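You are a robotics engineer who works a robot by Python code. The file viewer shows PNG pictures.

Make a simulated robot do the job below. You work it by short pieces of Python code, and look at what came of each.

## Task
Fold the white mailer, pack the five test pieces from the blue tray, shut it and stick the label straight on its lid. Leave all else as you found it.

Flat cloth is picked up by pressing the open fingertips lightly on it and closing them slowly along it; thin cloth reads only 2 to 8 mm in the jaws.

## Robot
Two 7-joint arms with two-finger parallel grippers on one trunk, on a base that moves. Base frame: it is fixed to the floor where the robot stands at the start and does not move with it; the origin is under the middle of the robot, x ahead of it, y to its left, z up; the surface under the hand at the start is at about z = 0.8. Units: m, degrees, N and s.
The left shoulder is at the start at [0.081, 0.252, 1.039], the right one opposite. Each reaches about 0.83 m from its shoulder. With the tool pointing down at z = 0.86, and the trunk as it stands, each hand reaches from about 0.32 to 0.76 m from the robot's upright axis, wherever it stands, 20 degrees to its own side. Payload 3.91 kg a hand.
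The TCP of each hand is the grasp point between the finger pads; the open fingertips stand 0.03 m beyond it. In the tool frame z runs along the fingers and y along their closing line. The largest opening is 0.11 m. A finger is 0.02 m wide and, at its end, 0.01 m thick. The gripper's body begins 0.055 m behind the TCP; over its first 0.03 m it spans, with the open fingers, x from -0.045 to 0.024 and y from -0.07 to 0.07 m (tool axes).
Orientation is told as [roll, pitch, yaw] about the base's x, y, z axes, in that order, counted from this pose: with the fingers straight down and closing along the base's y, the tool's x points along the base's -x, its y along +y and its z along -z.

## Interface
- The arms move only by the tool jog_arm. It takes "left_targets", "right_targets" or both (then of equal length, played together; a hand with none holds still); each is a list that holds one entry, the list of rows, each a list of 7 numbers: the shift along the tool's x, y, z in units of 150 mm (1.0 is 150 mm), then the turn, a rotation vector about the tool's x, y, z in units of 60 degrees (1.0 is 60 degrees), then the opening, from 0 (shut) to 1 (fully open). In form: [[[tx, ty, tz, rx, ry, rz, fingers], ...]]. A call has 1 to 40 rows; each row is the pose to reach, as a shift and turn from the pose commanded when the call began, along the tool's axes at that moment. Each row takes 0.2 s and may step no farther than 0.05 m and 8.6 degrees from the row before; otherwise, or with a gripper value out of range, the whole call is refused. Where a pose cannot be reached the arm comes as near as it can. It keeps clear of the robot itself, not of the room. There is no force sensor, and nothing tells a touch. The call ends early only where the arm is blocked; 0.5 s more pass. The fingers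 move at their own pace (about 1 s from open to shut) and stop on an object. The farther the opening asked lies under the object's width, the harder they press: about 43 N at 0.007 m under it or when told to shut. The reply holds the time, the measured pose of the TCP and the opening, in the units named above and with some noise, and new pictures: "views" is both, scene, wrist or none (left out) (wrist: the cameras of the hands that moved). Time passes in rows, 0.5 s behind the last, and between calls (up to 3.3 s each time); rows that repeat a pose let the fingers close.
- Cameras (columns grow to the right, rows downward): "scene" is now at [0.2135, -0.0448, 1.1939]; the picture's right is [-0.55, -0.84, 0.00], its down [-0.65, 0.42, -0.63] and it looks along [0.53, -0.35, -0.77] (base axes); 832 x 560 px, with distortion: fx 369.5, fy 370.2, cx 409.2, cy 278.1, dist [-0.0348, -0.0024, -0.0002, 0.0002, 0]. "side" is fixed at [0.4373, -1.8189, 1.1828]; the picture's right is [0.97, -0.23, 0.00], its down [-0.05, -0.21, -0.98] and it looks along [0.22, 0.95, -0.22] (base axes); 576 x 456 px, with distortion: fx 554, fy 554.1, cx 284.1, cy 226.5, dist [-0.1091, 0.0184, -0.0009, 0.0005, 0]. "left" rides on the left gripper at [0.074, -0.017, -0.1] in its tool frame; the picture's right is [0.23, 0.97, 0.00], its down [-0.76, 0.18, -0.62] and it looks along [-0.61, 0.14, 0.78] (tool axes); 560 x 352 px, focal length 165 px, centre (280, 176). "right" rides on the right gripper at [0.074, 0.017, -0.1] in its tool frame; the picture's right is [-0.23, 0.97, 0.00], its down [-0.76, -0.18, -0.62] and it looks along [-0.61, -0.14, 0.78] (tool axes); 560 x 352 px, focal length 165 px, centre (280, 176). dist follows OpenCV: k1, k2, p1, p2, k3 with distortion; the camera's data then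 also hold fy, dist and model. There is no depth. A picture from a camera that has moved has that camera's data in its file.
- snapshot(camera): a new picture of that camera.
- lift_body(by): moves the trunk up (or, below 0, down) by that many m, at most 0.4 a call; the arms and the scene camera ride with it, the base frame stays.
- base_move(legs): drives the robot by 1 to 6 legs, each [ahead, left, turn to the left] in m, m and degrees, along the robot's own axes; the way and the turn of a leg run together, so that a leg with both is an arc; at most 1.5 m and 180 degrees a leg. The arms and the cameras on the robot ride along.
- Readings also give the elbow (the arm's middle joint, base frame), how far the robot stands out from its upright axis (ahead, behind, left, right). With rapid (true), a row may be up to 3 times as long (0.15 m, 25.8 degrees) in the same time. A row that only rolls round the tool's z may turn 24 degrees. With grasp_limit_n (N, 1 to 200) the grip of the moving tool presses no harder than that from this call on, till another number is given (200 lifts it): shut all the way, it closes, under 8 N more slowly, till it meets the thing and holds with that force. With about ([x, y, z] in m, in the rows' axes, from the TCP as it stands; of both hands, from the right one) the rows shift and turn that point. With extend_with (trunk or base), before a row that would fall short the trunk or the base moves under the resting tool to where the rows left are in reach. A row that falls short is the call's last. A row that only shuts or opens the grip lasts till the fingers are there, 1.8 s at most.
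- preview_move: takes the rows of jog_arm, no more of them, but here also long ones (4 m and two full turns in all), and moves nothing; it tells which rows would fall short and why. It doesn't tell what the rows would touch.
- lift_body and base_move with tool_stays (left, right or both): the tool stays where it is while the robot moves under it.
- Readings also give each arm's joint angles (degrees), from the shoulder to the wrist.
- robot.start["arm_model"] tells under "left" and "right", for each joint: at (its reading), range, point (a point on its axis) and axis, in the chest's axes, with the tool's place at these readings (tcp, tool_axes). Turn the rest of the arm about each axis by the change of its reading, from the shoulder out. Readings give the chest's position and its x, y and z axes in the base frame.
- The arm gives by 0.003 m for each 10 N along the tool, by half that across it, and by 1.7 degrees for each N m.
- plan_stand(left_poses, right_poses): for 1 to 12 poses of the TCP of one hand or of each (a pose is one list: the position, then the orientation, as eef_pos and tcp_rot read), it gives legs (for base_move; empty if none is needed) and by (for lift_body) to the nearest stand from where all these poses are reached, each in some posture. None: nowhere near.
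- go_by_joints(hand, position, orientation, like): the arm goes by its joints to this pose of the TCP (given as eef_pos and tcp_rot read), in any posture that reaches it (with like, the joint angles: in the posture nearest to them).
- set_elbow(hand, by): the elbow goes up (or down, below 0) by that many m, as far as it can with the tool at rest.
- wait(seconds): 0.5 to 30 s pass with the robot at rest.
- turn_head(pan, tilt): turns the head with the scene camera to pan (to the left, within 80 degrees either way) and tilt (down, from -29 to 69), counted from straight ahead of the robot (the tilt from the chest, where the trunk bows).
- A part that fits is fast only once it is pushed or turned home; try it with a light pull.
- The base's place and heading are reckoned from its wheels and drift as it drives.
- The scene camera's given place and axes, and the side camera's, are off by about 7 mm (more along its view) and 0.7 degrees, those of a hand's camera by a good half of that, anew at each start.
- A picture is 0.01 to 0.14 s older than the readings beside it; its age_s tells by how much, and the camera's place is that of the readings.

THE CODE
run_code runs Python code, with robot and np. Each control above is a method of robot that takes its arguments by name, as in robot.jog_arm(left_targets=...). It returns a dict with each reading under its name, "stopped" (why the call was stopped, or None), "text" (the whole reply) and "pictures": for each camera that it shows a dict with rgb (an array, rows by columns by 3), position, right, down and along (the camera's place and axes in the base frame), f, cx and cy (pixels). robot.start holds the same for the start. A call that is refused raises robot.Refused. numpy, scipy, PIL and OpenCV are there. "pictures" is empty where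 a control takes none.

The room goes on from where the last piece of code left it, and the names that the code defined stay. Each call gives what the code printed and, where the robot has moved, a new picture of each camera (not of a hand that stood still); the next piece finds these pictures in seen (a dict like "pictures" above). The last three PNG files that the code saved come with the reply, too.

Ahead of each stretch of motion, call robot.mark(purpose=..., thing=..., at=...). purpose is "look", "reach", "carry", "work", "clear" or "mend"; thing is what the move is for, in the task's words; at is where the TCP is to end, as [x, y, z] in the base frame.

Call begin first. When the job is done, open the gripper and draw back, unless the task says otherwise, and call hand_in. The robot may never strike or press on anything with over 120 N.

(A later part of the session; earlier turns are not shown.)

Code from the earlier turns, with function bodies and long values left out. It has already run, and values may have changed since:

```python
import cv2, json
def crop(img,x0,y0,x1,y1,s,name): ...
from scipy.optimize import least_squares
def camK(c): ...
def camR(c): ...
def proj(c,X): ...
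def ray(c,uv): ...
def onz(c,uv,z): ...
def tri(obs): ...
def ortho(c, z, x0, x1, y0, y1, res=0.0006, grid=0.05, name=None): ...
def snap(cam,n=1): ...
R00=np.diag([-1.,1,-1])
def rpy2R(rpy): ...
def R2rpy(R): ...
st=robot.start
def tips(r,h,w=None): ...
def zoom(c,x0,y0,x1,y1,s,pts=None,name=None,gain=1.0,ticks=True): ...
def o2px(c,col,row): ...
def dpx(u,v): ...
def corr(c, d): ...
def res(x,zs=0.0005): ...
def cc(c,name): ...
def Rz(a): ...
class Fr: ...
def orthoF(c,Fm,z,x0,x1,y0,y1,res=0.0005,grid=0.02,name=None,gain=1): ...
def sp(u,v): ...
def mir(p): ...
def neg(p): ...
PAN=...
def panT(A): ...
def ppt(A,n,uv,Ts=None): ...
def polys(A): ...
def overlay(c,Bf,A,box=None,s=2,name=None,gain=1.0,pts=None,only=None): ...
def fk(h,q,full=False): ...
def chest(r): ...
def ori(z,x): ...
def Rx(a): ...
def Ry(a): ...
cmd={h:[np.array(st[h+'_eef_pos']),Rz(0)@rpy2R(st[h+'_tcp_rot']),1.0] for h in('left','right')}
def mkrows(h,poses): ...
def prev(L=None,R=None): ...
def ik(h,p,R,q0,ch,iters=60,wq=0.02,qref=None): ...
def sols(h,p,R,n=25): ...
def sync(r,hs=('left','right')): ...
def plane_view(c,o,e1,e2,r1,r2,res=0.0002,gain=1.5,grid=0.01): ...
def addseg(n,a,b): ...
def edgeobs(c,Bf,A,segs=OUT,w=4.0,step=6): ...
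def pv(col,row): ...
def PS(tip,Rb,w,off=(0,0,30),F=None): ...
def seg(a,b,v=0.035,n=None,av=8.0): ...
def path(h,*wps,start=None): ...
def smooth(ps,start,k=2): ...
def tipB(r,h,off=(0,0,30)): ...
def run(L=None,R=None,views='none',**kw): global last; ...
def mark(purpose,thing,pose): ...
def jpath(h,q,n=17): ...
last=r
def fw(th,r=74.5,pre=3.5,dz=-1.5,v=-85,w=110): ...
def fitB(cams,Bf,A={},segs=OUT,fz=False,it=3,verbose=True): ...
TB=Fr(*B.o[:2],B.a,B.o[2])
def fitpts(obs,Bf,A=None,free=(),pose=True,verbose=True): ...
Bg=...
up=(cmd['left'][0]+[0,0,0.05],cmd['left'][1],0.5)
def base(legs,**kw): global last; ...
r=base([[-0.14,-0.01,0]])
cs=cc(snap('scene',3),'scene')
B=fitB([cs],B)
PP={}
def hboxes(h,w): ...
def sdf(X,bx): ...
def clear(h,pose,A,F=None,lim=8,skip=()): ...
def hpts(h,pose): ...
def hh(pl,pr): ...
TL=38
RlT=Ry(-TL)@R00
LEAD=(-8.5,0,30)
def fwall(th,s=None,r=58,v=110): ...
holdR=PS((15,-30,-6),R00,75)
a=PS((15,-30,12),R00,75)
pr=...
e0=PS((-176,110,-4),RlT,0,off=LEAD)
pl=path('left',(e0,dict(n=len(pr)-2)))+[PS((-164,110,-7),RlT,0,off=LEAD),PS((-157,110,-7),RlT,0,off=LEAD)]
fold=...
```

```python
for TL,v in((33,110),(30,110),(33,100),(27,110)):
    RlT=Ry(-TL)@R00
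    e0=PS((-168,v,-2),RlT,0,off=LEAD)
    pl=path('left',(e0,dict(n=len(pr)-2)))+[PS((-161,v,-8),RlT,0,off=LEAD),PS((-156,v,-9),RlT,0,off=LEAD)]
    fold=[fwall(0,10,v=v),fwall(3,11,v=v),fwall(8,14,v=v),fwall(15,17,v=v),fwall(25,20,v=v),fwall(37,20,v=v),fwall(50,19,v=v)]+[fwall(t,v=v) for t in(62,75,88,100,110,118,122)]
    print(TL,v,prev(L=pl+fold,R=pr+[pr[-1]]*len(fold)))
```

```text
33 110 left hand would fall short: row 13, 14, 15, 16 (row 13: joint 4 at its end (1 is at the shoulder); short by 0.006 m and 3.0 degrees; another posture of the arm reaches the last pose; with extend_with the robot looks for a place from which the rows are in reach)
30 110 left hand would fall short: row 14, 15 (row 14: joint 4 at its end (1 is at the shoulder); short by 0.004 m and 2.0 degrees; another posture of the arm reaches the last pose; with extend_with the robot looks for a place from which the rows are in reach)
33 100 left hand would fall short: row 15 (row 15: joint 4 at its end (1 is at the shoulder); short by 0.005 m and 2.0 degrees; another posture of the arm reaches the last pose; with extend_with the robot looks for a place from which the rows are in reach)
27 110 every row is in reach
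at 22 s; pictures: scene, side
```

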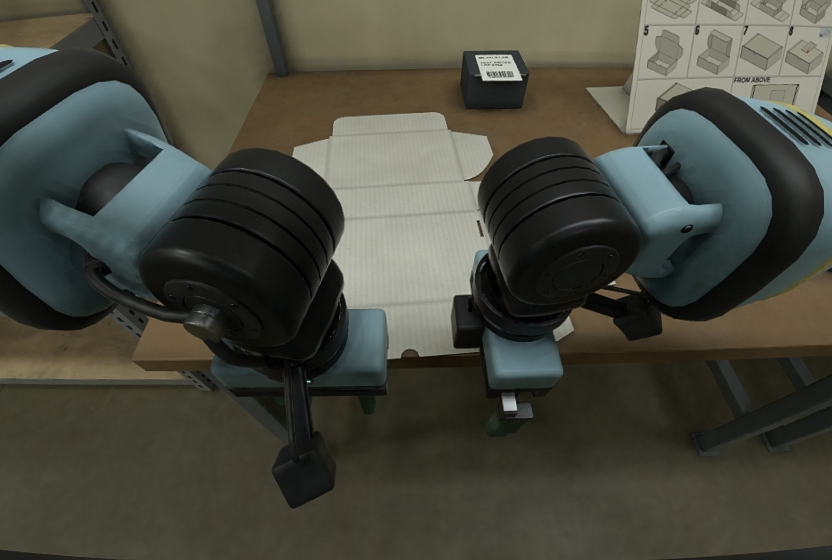

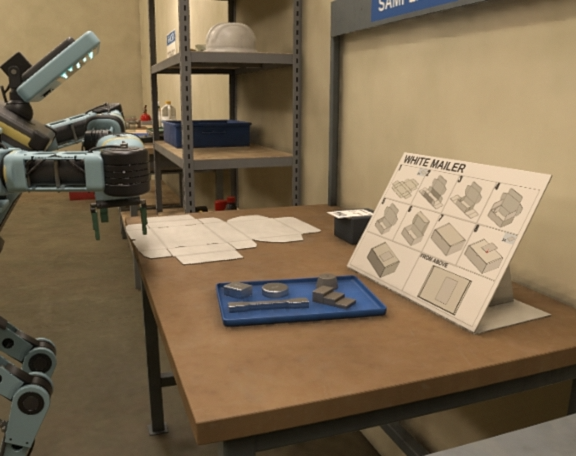

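```python
v=106; TL=33; RlT=Ry(-TL)@R00
e0=PS((-170,v,-2),Ry(-26)@R00,0,off=LEAD)
pl=path('left',(e0,dict(n=len(pr)-1)))+[PS((-163,v,-8),Ry(-29)@R00,0,off=LEAD),PS((-156,v,-9),Ry(-32)@R00,0,off=LEAD)]
fold=[fwall(0,10,v=v),fwall(3,11,v=v),fwall(8,14,v=v),fwall(15,17,v=v),fwall(25,20,v=v),fwall(37,20,v=v),fwall(50,19,v=v)]+[fwall(t,v=v) for t in(62,75,88,100,110,118,122)]
t_=prev(L=pl+fold,R=pr+[pr[-1]]*(len(fold)+1)); print(t_)
if t_.startswith('every'):
    mark('reach','white mailer front wall',pl[-1]); run(L=pl,R=pr)
    mark('work','white mailer front wall',fold[-1]); run(L=fold[:5])
```

```text
every row is in reach
["left joints allow a turn about the tool's z of: [150.0, -250.0]", "right joints allow a turn about the tool's z of: [110.0, -230.0]"]
t 26.7 left tip [-163.7  106.3  -15. ] err [-0.5  0.4 -1.5] [-0.3  0.1 -0.2] w 0.0001 q [ 135.   24. -117.  143. -128.   87.  -51.]
t 26.7 right tip [ 15.6 -28.6   1. ] err [0.5 1.4 7. ] [-0.  -0.1 -0.2] w 0.0749 q [120.   8. -89.  70.  87. -90.  58.]
["left joints allow a turn about the tool's z of: [140.0, -250.0]"]
t 28.2 left tip [-146.6  106.7    5.8] err [-1.1  0.7 -4.1] [ 0.2  0.7 -0.2] w 0.0001 q [ 138.   26. -115.  142. -124.   86.  -55.]
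at 28 s; pictures: scene, right, left, side
```

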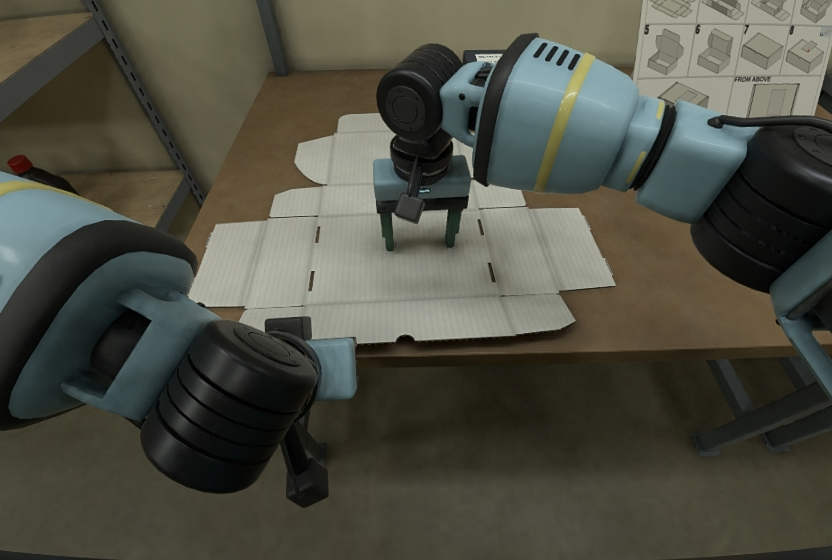

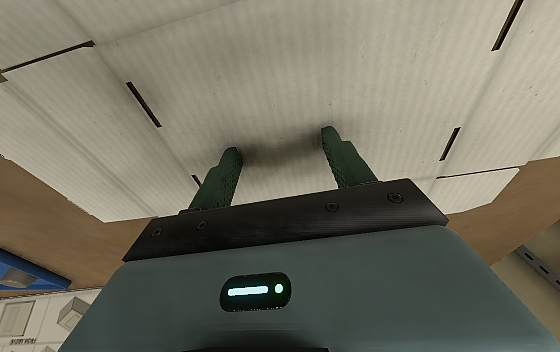

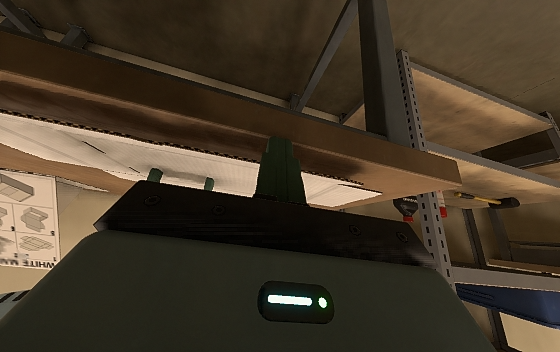

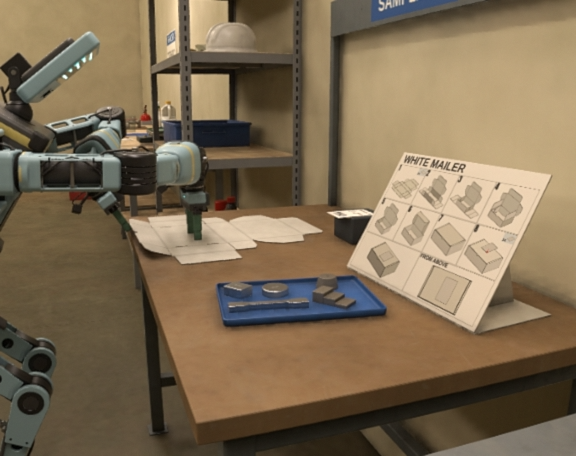

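```python
cs=cc(snap('scene',2),'scene')
overlay(cs,B,{'front':22},box=(170,180,640,380),s=3,name='a.png')
run(L=fold[5:])
cs=cc(snap('scene',2),'scene'); cd=cc(snap('side',2),'side')
overlay(cs,B,{'front':120},box=(170,150,640,380),s=3,name='b.png')
overlay(cd,B,{'front':120},box=(110,170,340,280),s=6,name='c.png')
```

```text
["left joints allow a turn about the tool's z of: [110.0, -270.0]"]
t 30.3 left tip [-61.5 105.8  46.8] err [-2.2 -0.2 -0. ] [ 0.1  0.2 -0. ] w 0.0001 q [ 142.   31. -112.  129. -118.   78.  -73.]
at 30 s; pictures: scene, left, side, a.png, b.png, c.png
```

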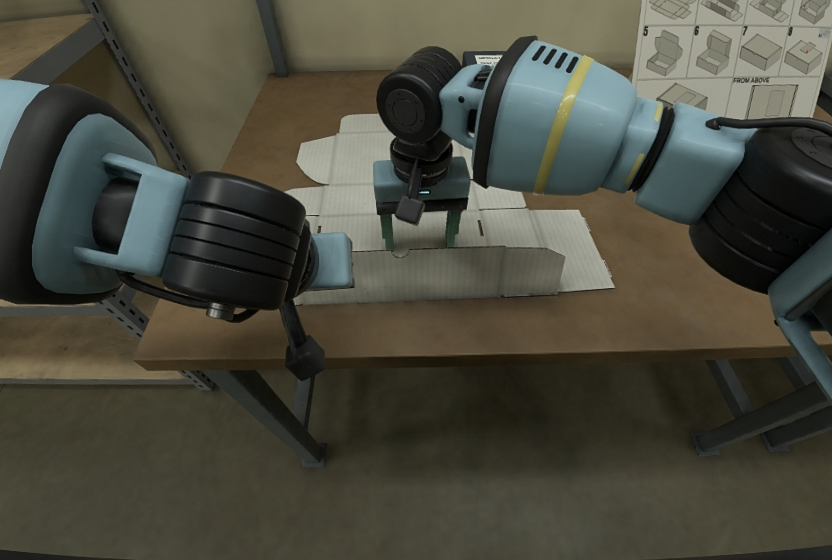

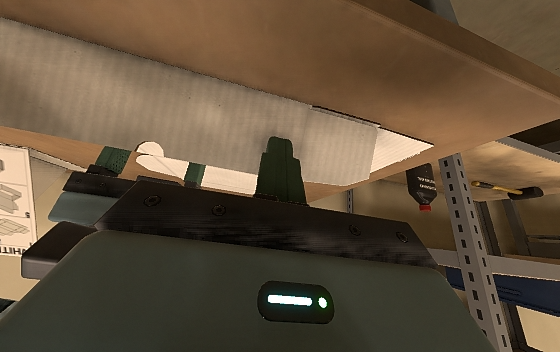

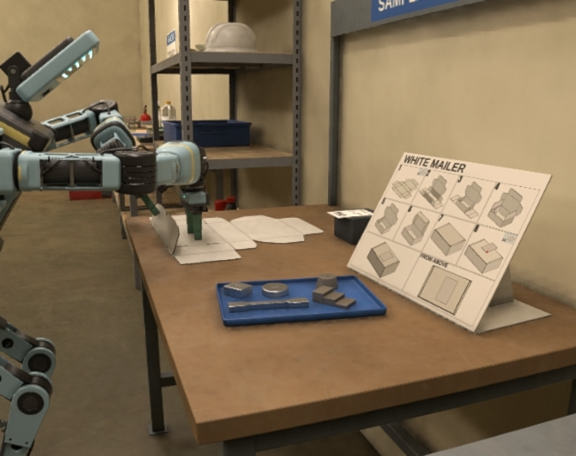

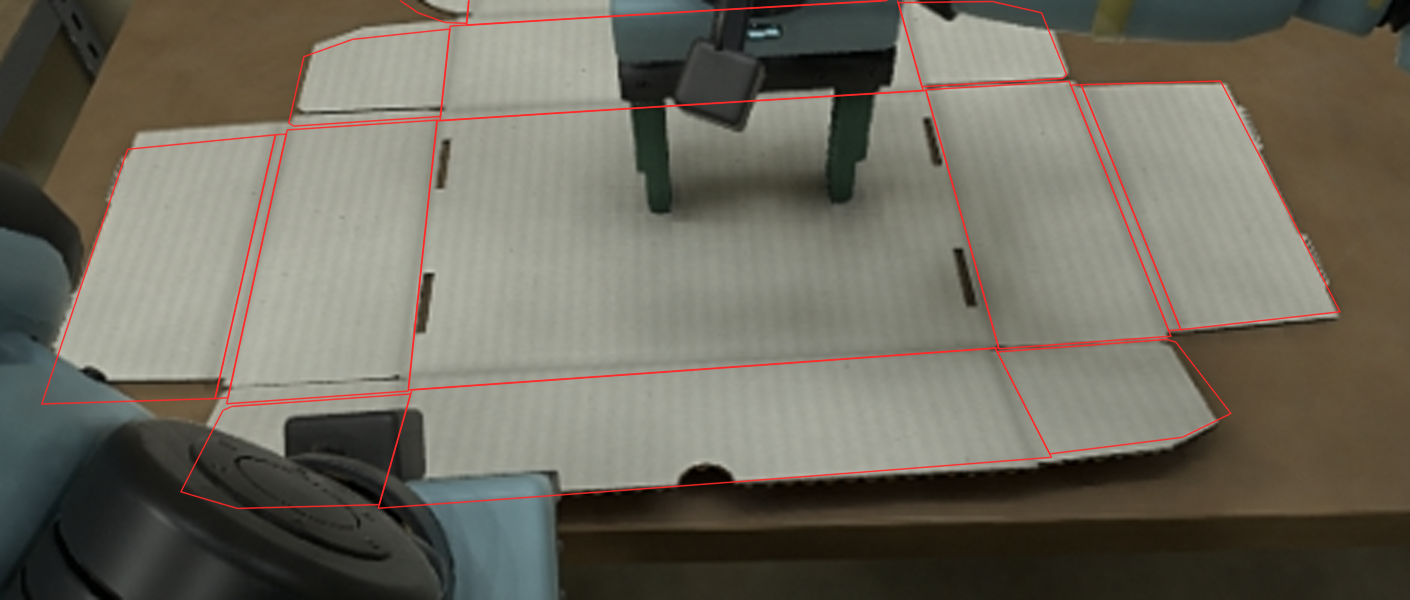

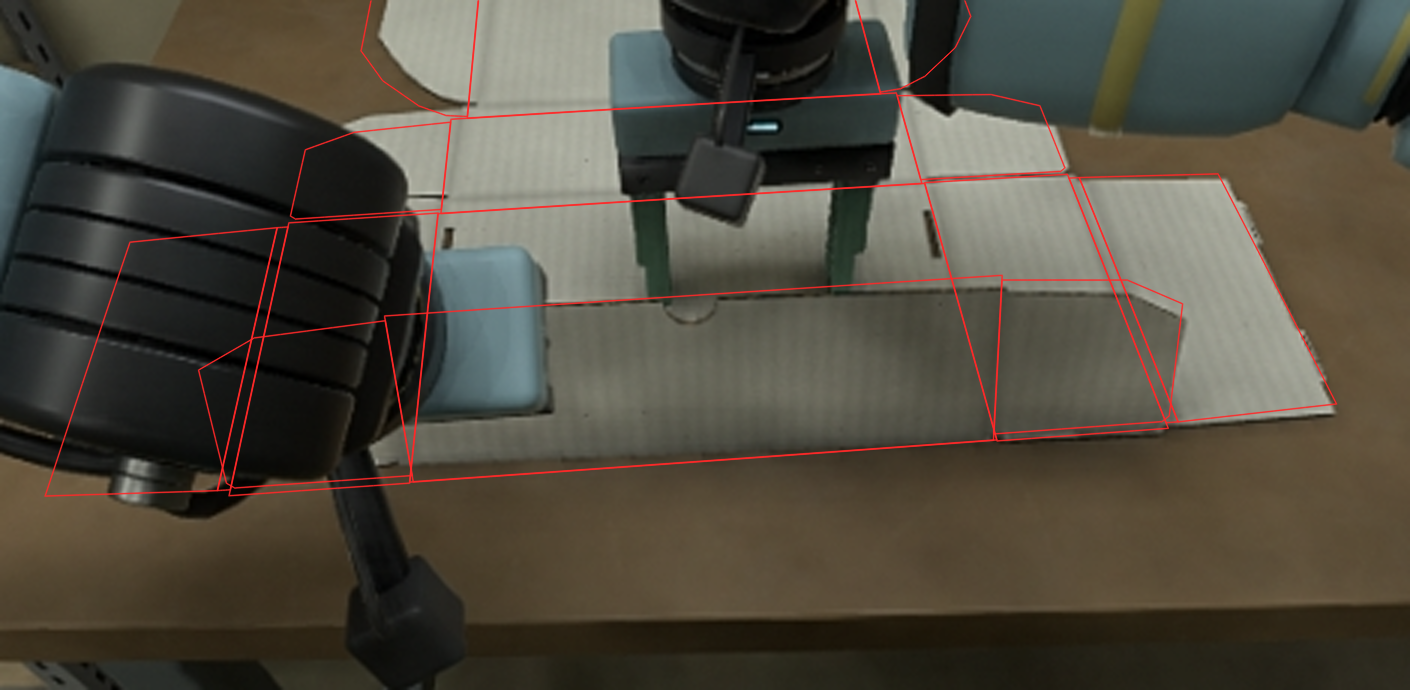

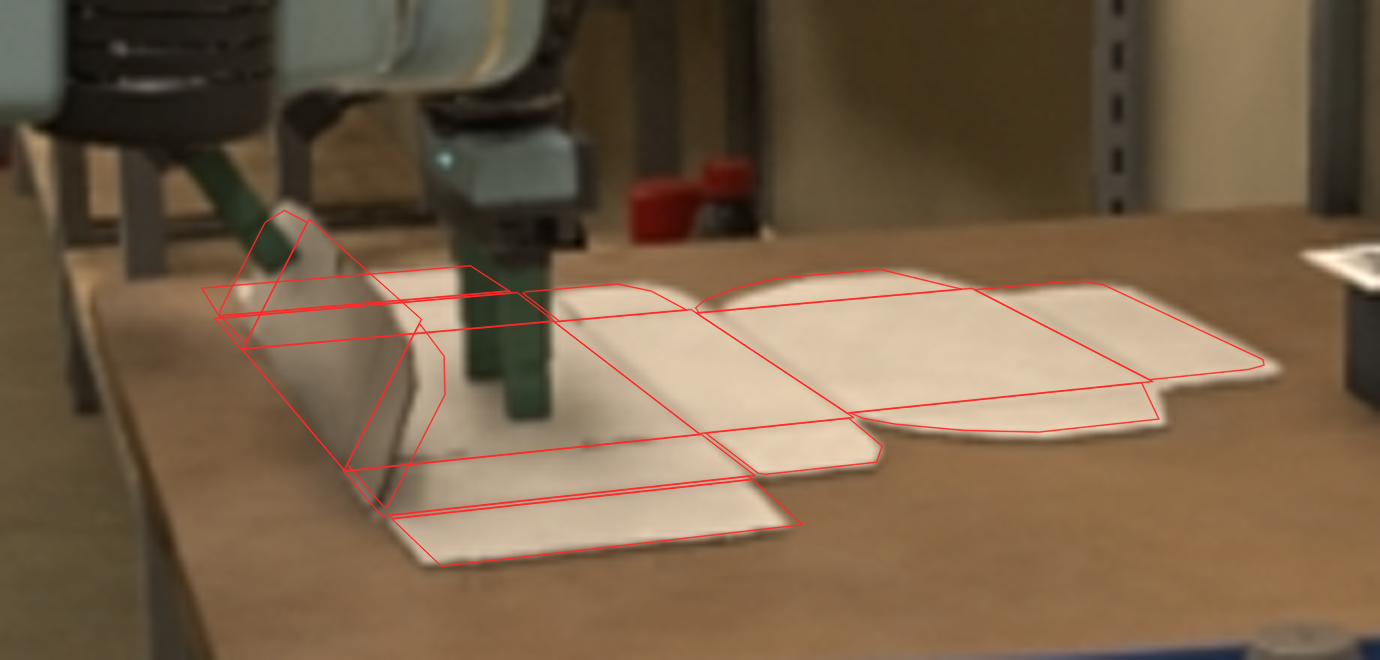

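```python
cl=cc(snap('left',2),'left')
def px(x0,y0,s): return lambda u,v: np.array([x0+(u+.5)/s-.5,y0+(v+.5)/s-.5])
q=px(170,150,3)
Bg,A=fitpts([(cs,'iR',(-75.7,-283),q(1334,412)),(cs,'iR',(75.7,-283),q(1226,178)),(cs,'base',(83,126),q(447,196)),(cs,'front',(-156,-125),q(1003,288)),(cs,'front',(-156,-10),q(717,298)),(cs,'eFR',(-138.5,-203),q(1186,320))],B,{'front':115},free=('front','eFR'))
B=Bg
back=[fwall(t,v=v) for t in(105,90,75)]
mark('clear','white mailer front wall',back[-1]); run(L=back)
cs=cc(snap('scene',2),'scene'); cd=cc(snap('side',2),'side')
overlay(cs,B,{'front':80},box=(170,150,640,380),s=3,name='b.png')
overlay(cd,B,{'front':80},box=(110,170,340,280),s=6,name='c.png')
```

```text
res [-0.4  0.3 -0.2  0.6 -0.3 -0.1  0.7 -0.2 -0.5 -0.1  0.8 -0.5] shift [6.3 0.4 0. ] turn -2.28 {'front': np.float64(108.4), 'eFR': np.float64(0.1)}
["left joints allow a turn about the tool's z of: [110.0, -260.0]"]
t 31.3 left tip [-103.   105.3   52.6] err [ 2.2 -0.8  0.1] [-0.   0.2  0. ] w 0.0001 q [ 144.   32. -112.  135. -118.   80.  -70.]
at 31 s; pictures: scene, left, side, b.png, c.png
```

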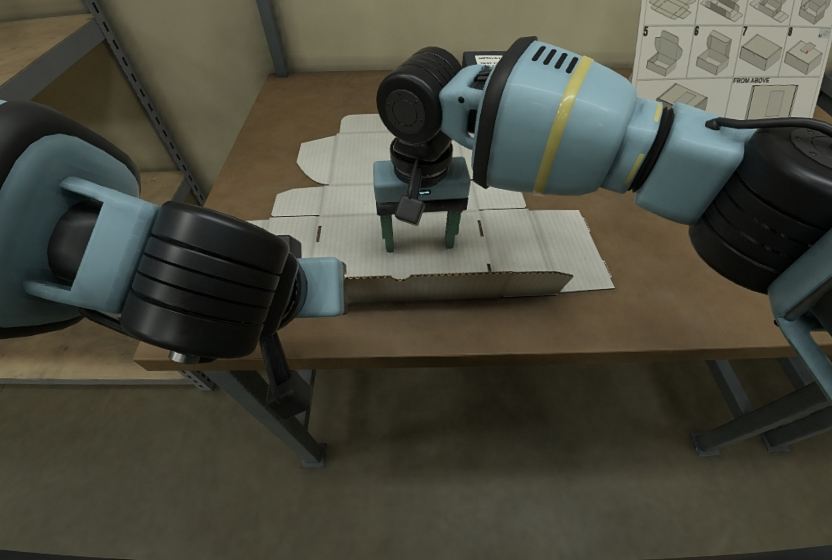

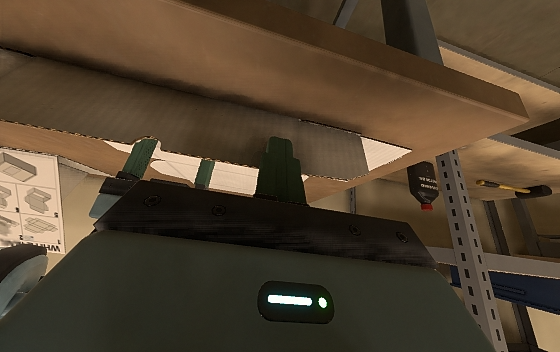

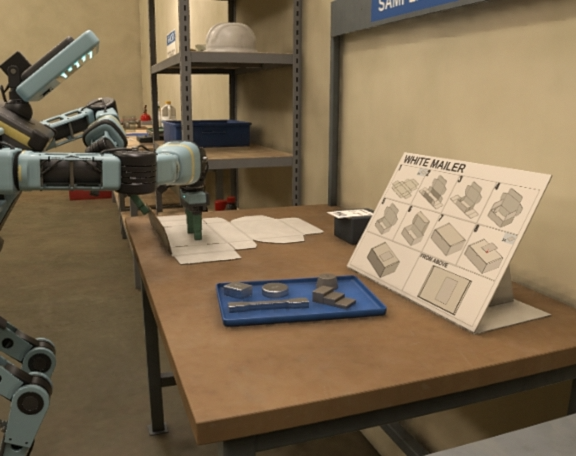

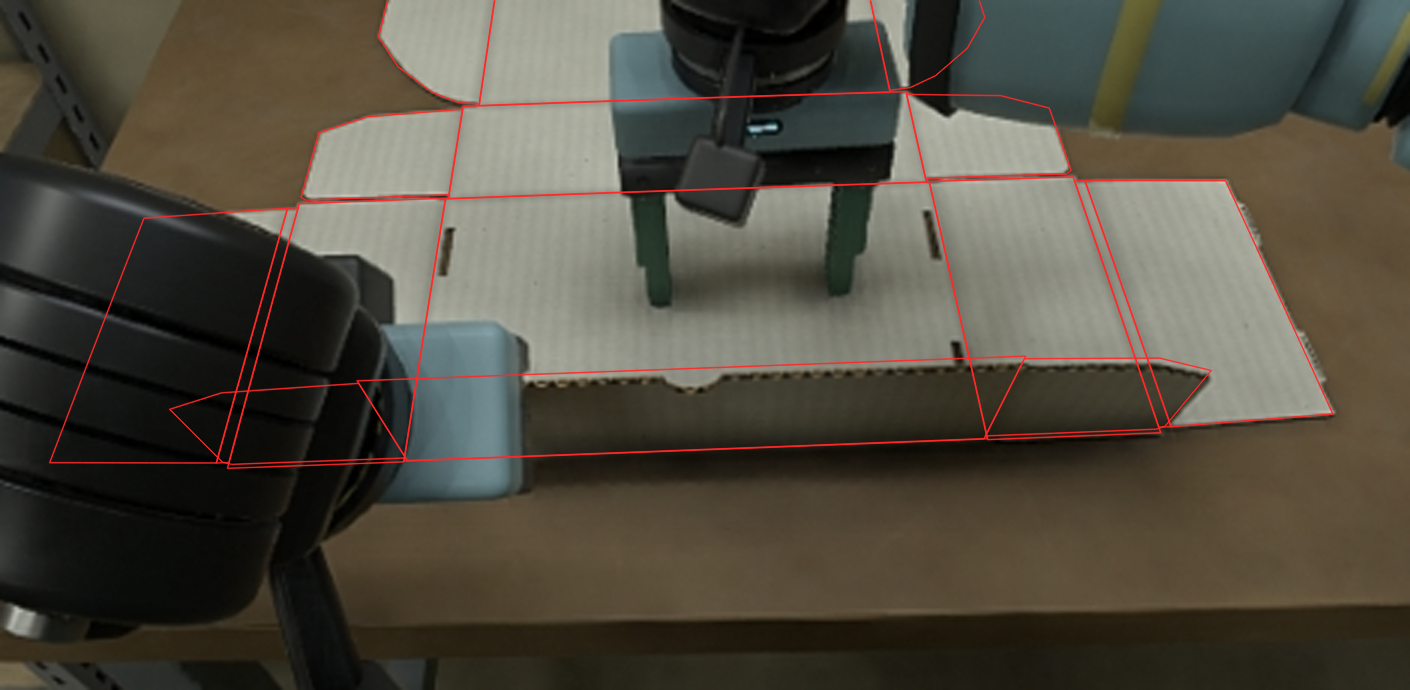

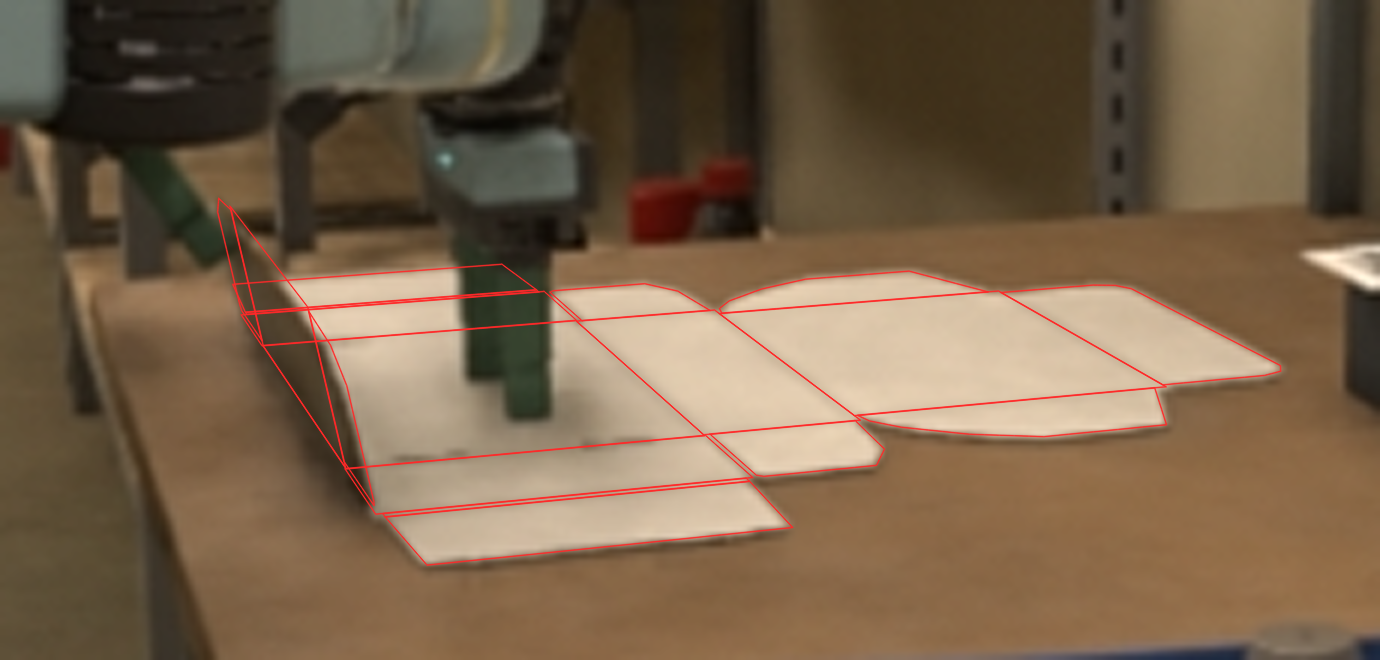

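```python
back=[fwall(60,v=v),fwall(45,16,v=v)]
run(L=back)
cs=cc(snap('scene',2),'scene'); cd=cc(snap('side',2),'side')
overlay(cs,B,{'front':70},box=(170,150,640,380),s=3,name='b.png')
overlay(cd,B,{'front':70},box=(110,170,340,280),s=6,name='c.png')
```

```text
["left joints allow a turn about the tool's z of: [120.0, -260.0]"]
t 32.0 left tip [-131.9  106.9   34.6] err [ 0.8  0.8 -0. ] [0.1 0.1 0.3] w 0.0001 q [ 141.   31. -113.  140. -121.   82.  -64.]
at 32 s; pictures: scene, left, side, b.png, c.png
```

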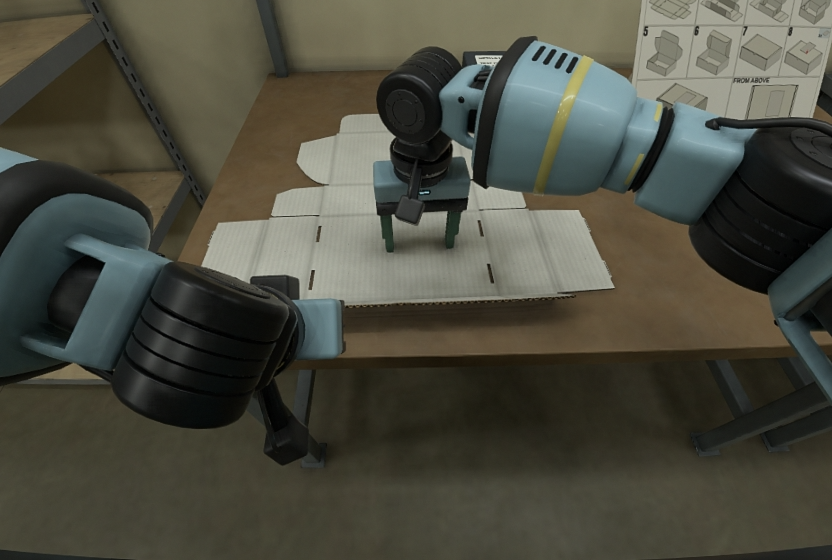

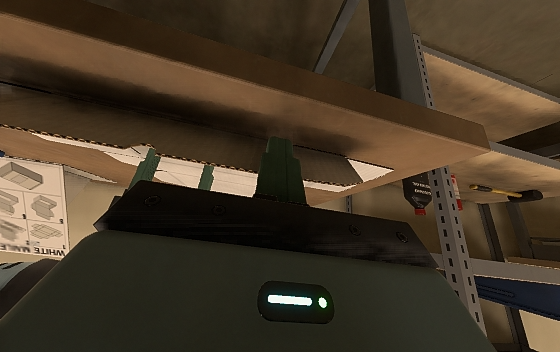

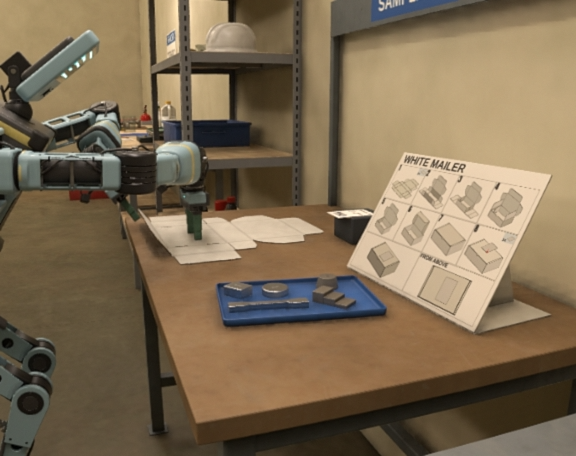

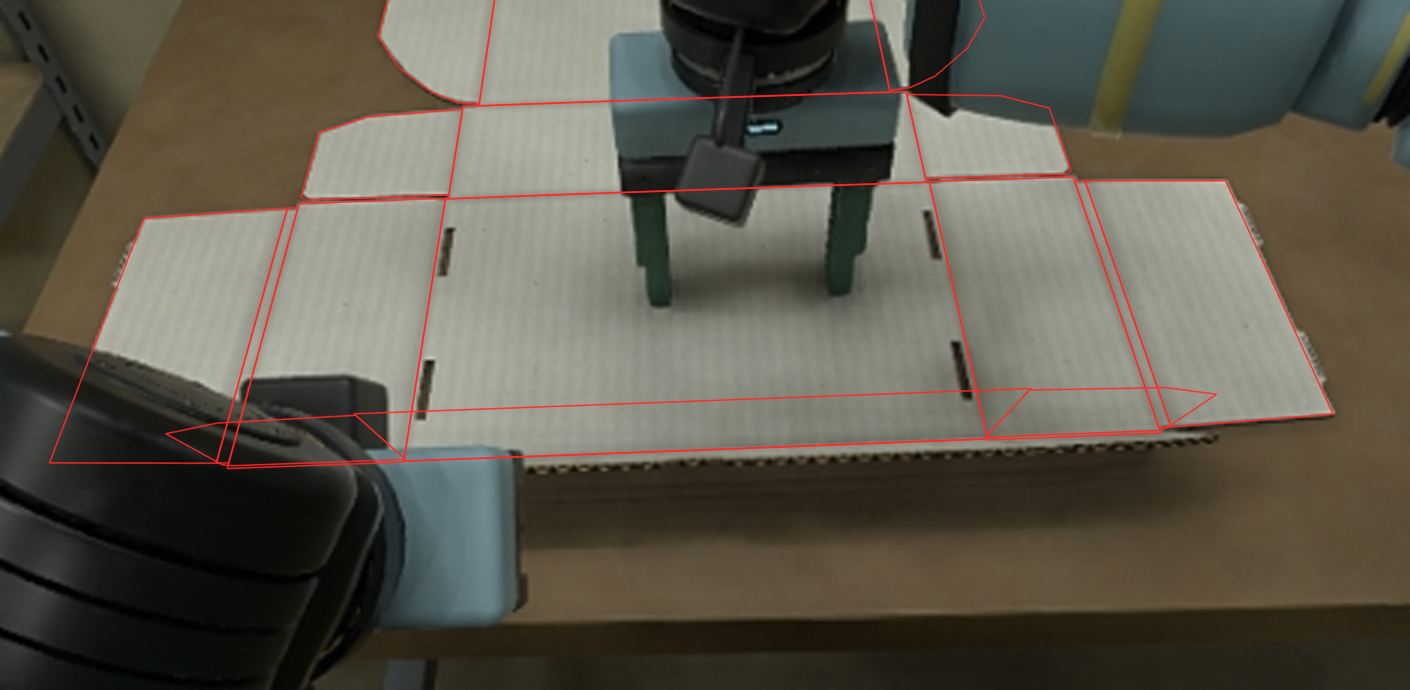

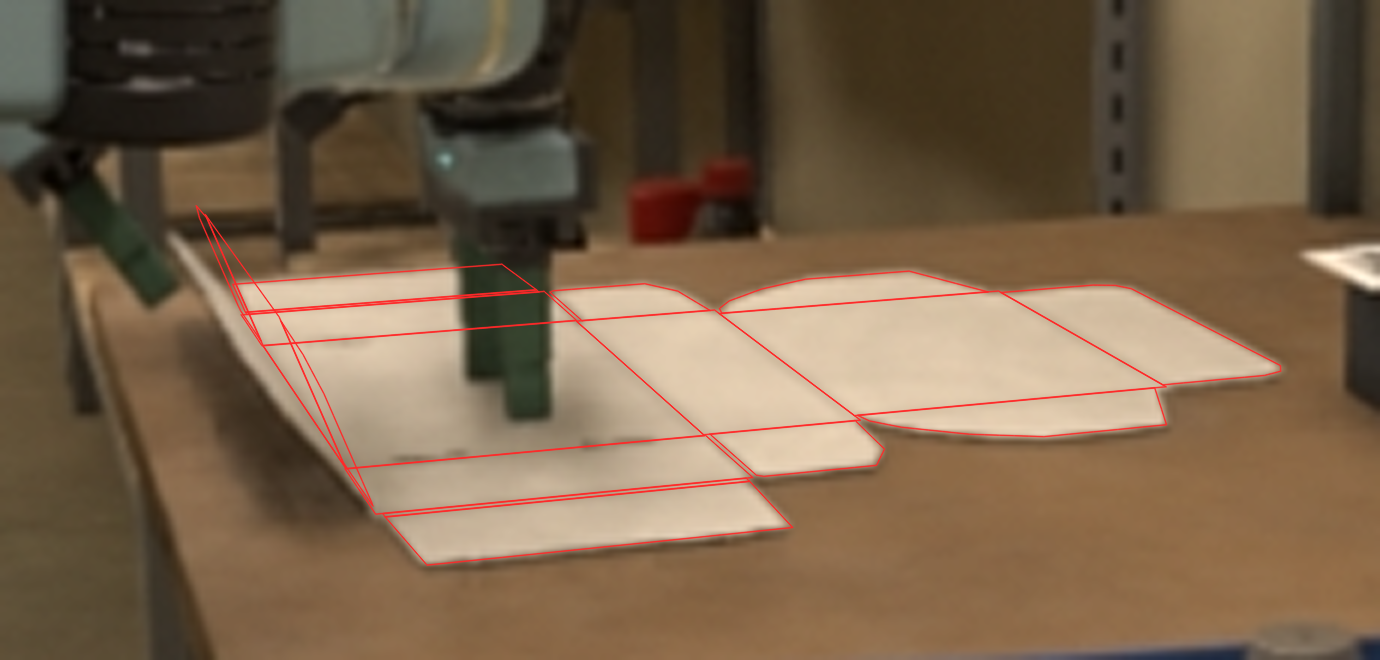

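```python
q=px(170,150,3)
_,A=fitpts([(cs,'eFR',(-138.5,-203),q(1217,436)),(cs,'front',(-156,-60),q(860,455))],B,{'front':55},free=('front',),pose=False)
v=95
go=[fwall(t,v=v) for t in(62,80,98,114,128,140,148,148)]
go[0]=fwall(62,v=102); go[1]=fwall(80,v=98)
print(clear('left',go[-1],{'front':148}),clear('right',tuple(cmd['right']),{'front':148}),hh(go[-1],tuple(cmd['right'])))
mark('work','white mailer front wall',go[-1]); run(L=go)
cs=cc(snap('scene',2),'scene'); cd=cc(snap('side',2),'side')
overlay(cs,B,{'front':148},box=(170,150,640,380),s=3,name='b.png')
overlay(cd,B,{'front':148},box=(110,170,340,280),s=6,name='c.png')
```

```text
res [ 1.2  0.3 -0.2 -0.2] shift [0. 0. 0.] turn 0.0 {'front': np.float64(53.0)}
{'front/tip+': 2.4, 'front/tip-': 2.4} {'base/tip+': -3.9, 'base/tip-': -4.1, 'table/tip+': -4.4, 'table/tip-': -4.4} 28.1
["left joints allow a turn about the tool's z of: [110.0, -290.0]"]
t 34.1 left tip [-42.   95.3  31. ] err [-1.8  0.1  2.1] [0.3 0.  0.4] w 0.0001 q [ 141.   29. -114.  123. -119.   74.  -77.]
at 34 s; pictures: scene, left, side, b.png, c.png
```

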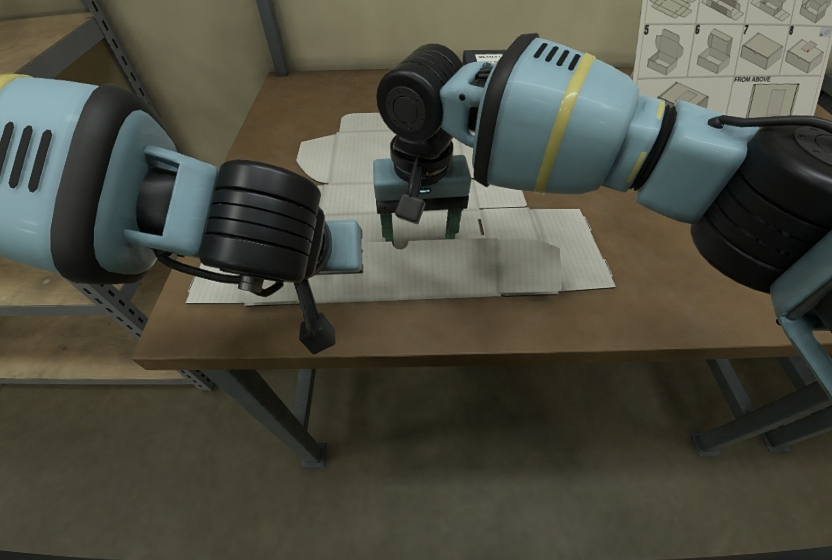

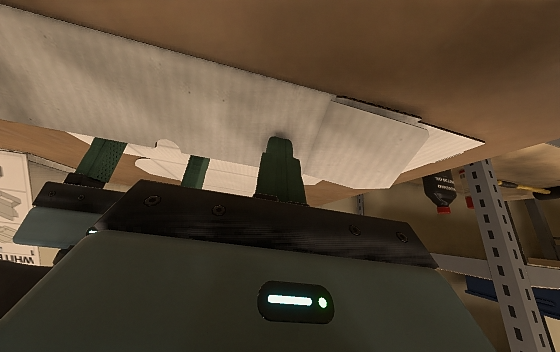

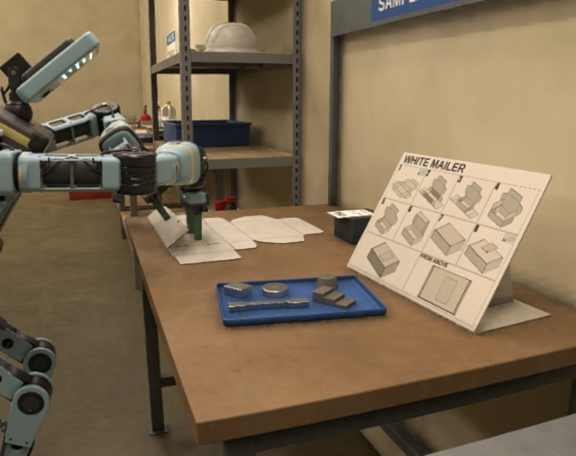

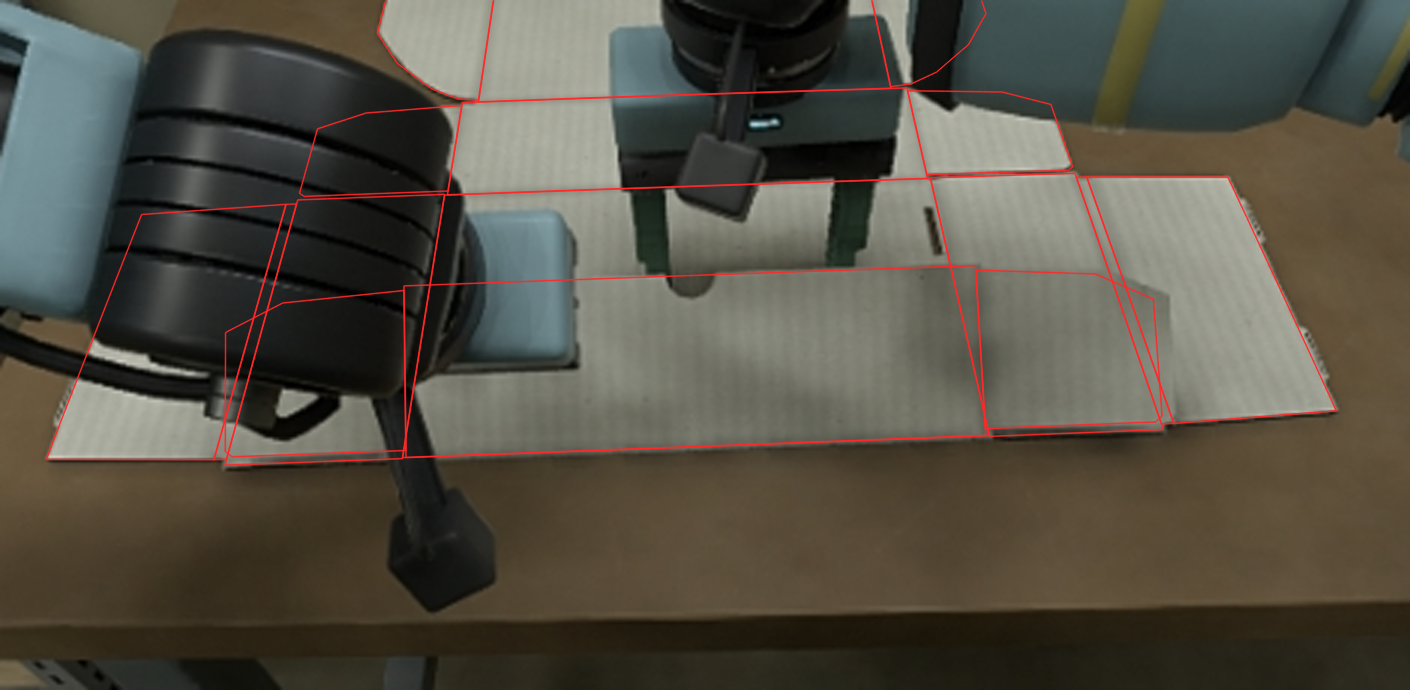

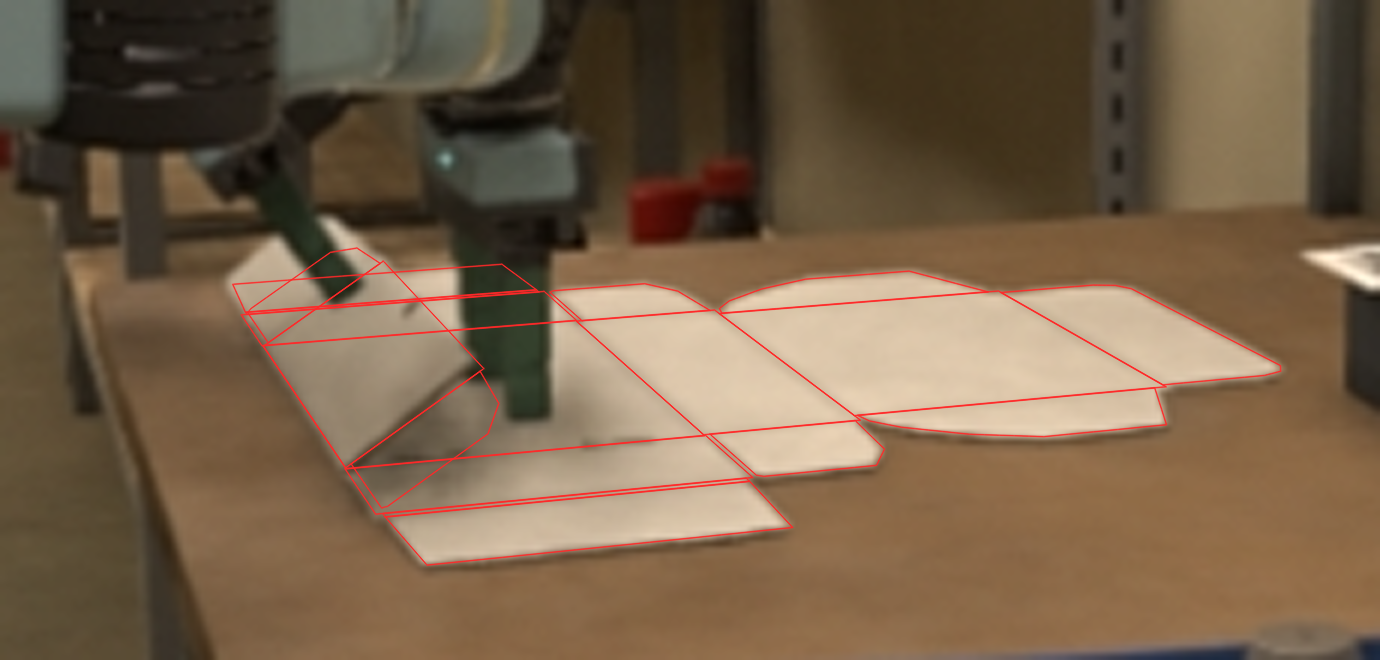

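```python
q=px(170,150,3)
_,A=fitpts([(cs,'eFR',(-138.5,-203),q(1169,295)),(cs,'front',(-156,-125),q(980,266)),(cs,'front',(-156,-10),q(715,274))],B,{'front':146},free=('front','eFR'),pose=False)
back=[fwall(t,v=v) for t in(130,110,90,72,62)]
mark('clear','white mailer front wall',back[-1]); run(L=back)
cs=cc(snap('scene',2),'scene'); cd=cc(snap('side',2),'side')
overlay(cs,B,{'front':80},box=(170,150,640,380),s=3,name='b.png')
overlay(cd,B,{'front':80},box=(110,170,340,280),s=6,name='c.png')
```

```text
res [-0.1 -0.2 -0.4 -1.1 -0.5 -0.7] shift [0. 0. 0.] turn 0.0 {'front': np.float64(142.7), 'eFR': np.float64(-10.9)}
["left joints allow a turn about the tool's z of: [120.0, -260.0]"]
t 35.7 left tip [-115.2   94.2   47.2] err [ 2.  -0.8 -0.2] [0.1 0.1 0.1] w 0.0001 q [ 143.   29. -111.  136. -118.   81.  -67.]
at 36 s; pictures: scene, left, side, b.png, c.png
```

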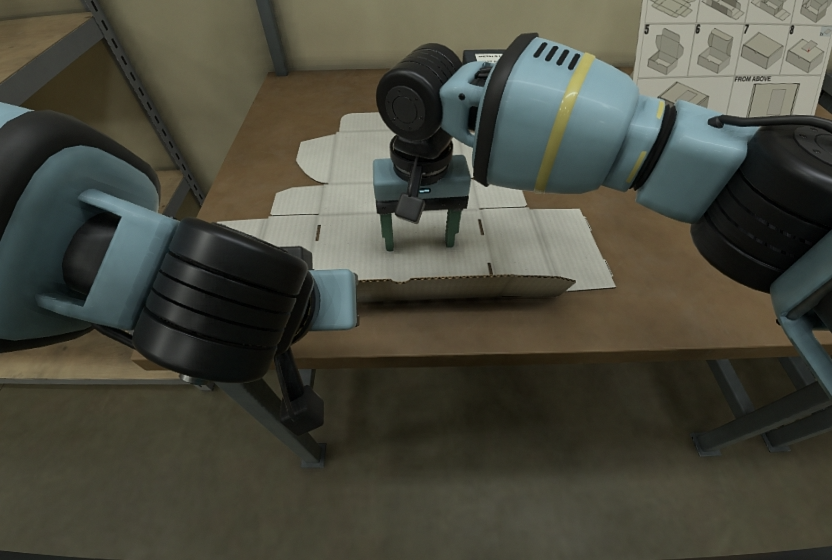

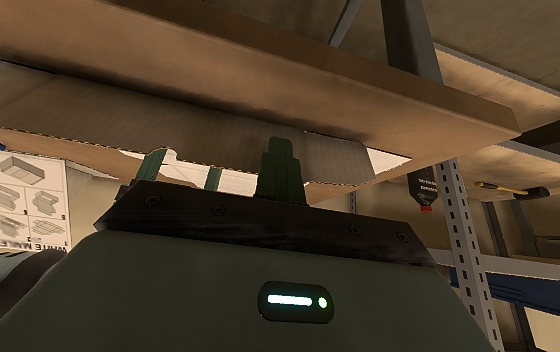

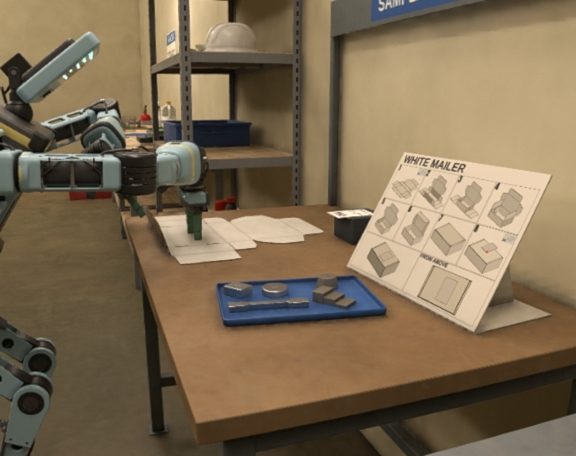

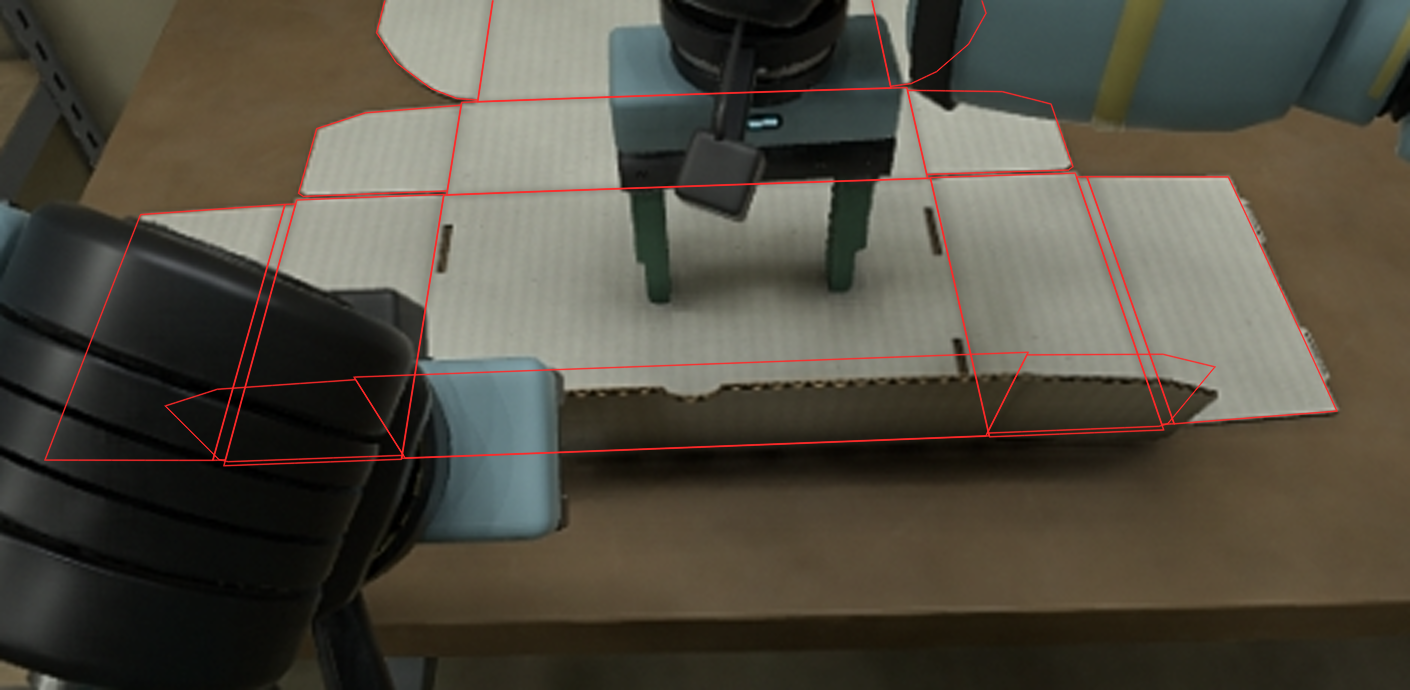

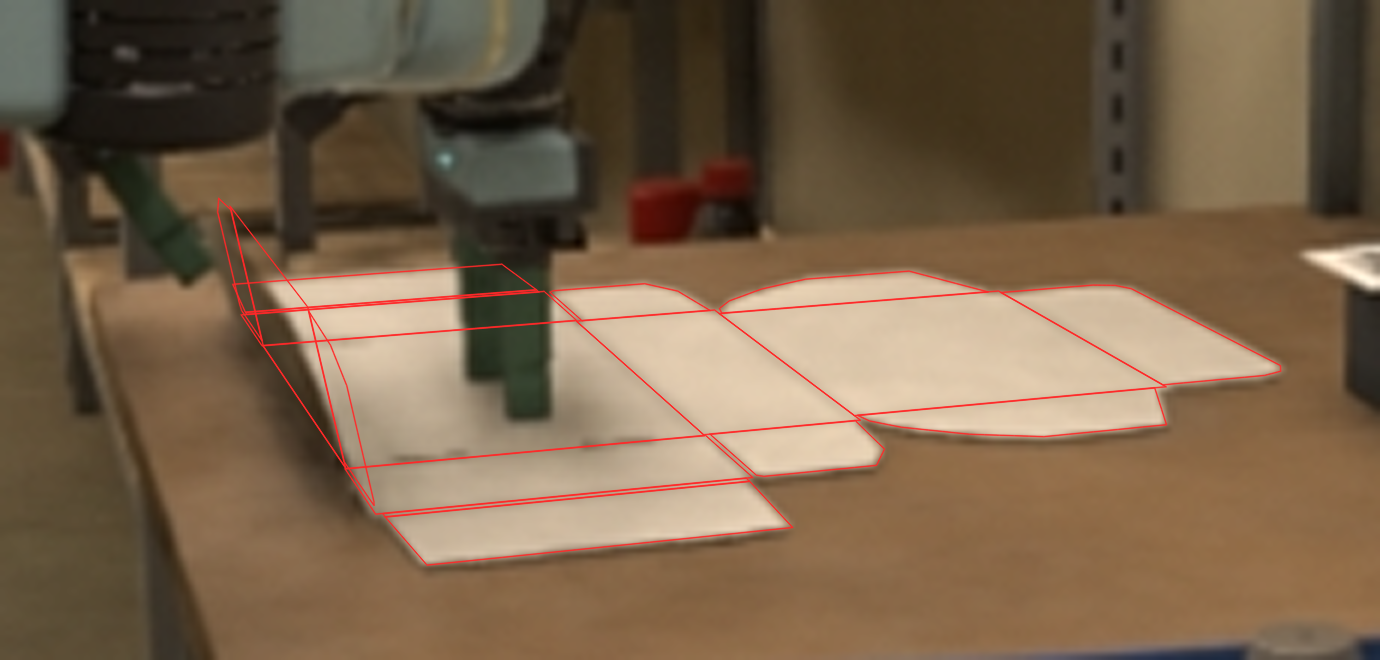

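```python
q=px(170,150,3)
_,A=fitpts([(cs,'eFR',(-138.5,-203),q(1217,393)),(cs,'front',(-156,-10),q(722,382)),(cs,'front',(-156,-100),q(965,375))],B,{'front':73},free=('front','eFR'),pose=False)
def fw2(th,tl,r=60,v=98):
    t=np.radians(th); return PS((-81.5-r*np.cos(t)-1.5*np.sin(t),v,r*np.sin(t)-1.5*np.cos(t)+1.5),Ry(-tl)@R00,0,off=LEAD)
go=[fw2(t,tl) for t,tl in((76,33),(94,31),(112,27),(128,22),(142,17),(153,13),(161,10))]
go2=[fw2(167,8),fw2(172,6),fw2(175,5)]
print(clear('left',go2[-1],{'front':175}),clear('right',tuple(cmd['right']),{'front':175}),hh(go2[-1],tuple(cmd['right'])))
print(prev(L=go+go2))
mark('work','white mailer front wall',go2[-1]); run(L=go)
cs=cc(snap('scene',2),'scene'); cd=cc(snap('side',2),'side')
overlay(cs,B,{'front':158},box=(170,150,640,380),s=3,name='b.png')
overlay(cd,B,{'front':158},box=(110,170,340,280),s=6,name='c.png')
```

```text
res [ 1.1 -0.1 -0.7  0.4 -0.3 -0.3] shift [0. 0. 0.] turn 0.0 {'front': np.float64(73.8), 'eFR': np.float64(-3.6)}
{'base/tip+': 6.5, 'base/tip-': 6.5, 'front/tip+': 3.0, 'front/tip-': 3.0} {'base/tip+': -3.9, 'base/tip-': -4.1, 'front/tip+': 3.8, 'front/tip-': 7.2, 'table/tip+': -4.4, 'table/tip-': -4.4} 6.9
every row is in reach
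["left joints allow a turn about the tool's z of: [60.0, -270.0]"]
t 37.6 left tip [-37.1  97.7  30.7] err [-3.6 -0.2  9.7] [-0.1 -0.2  0.1] w 0.0001 q [ 137.   29. -108.  105.  -90.   74. -103.]
at 39 s; pictures: scene, left, side, b.png, c.png
```

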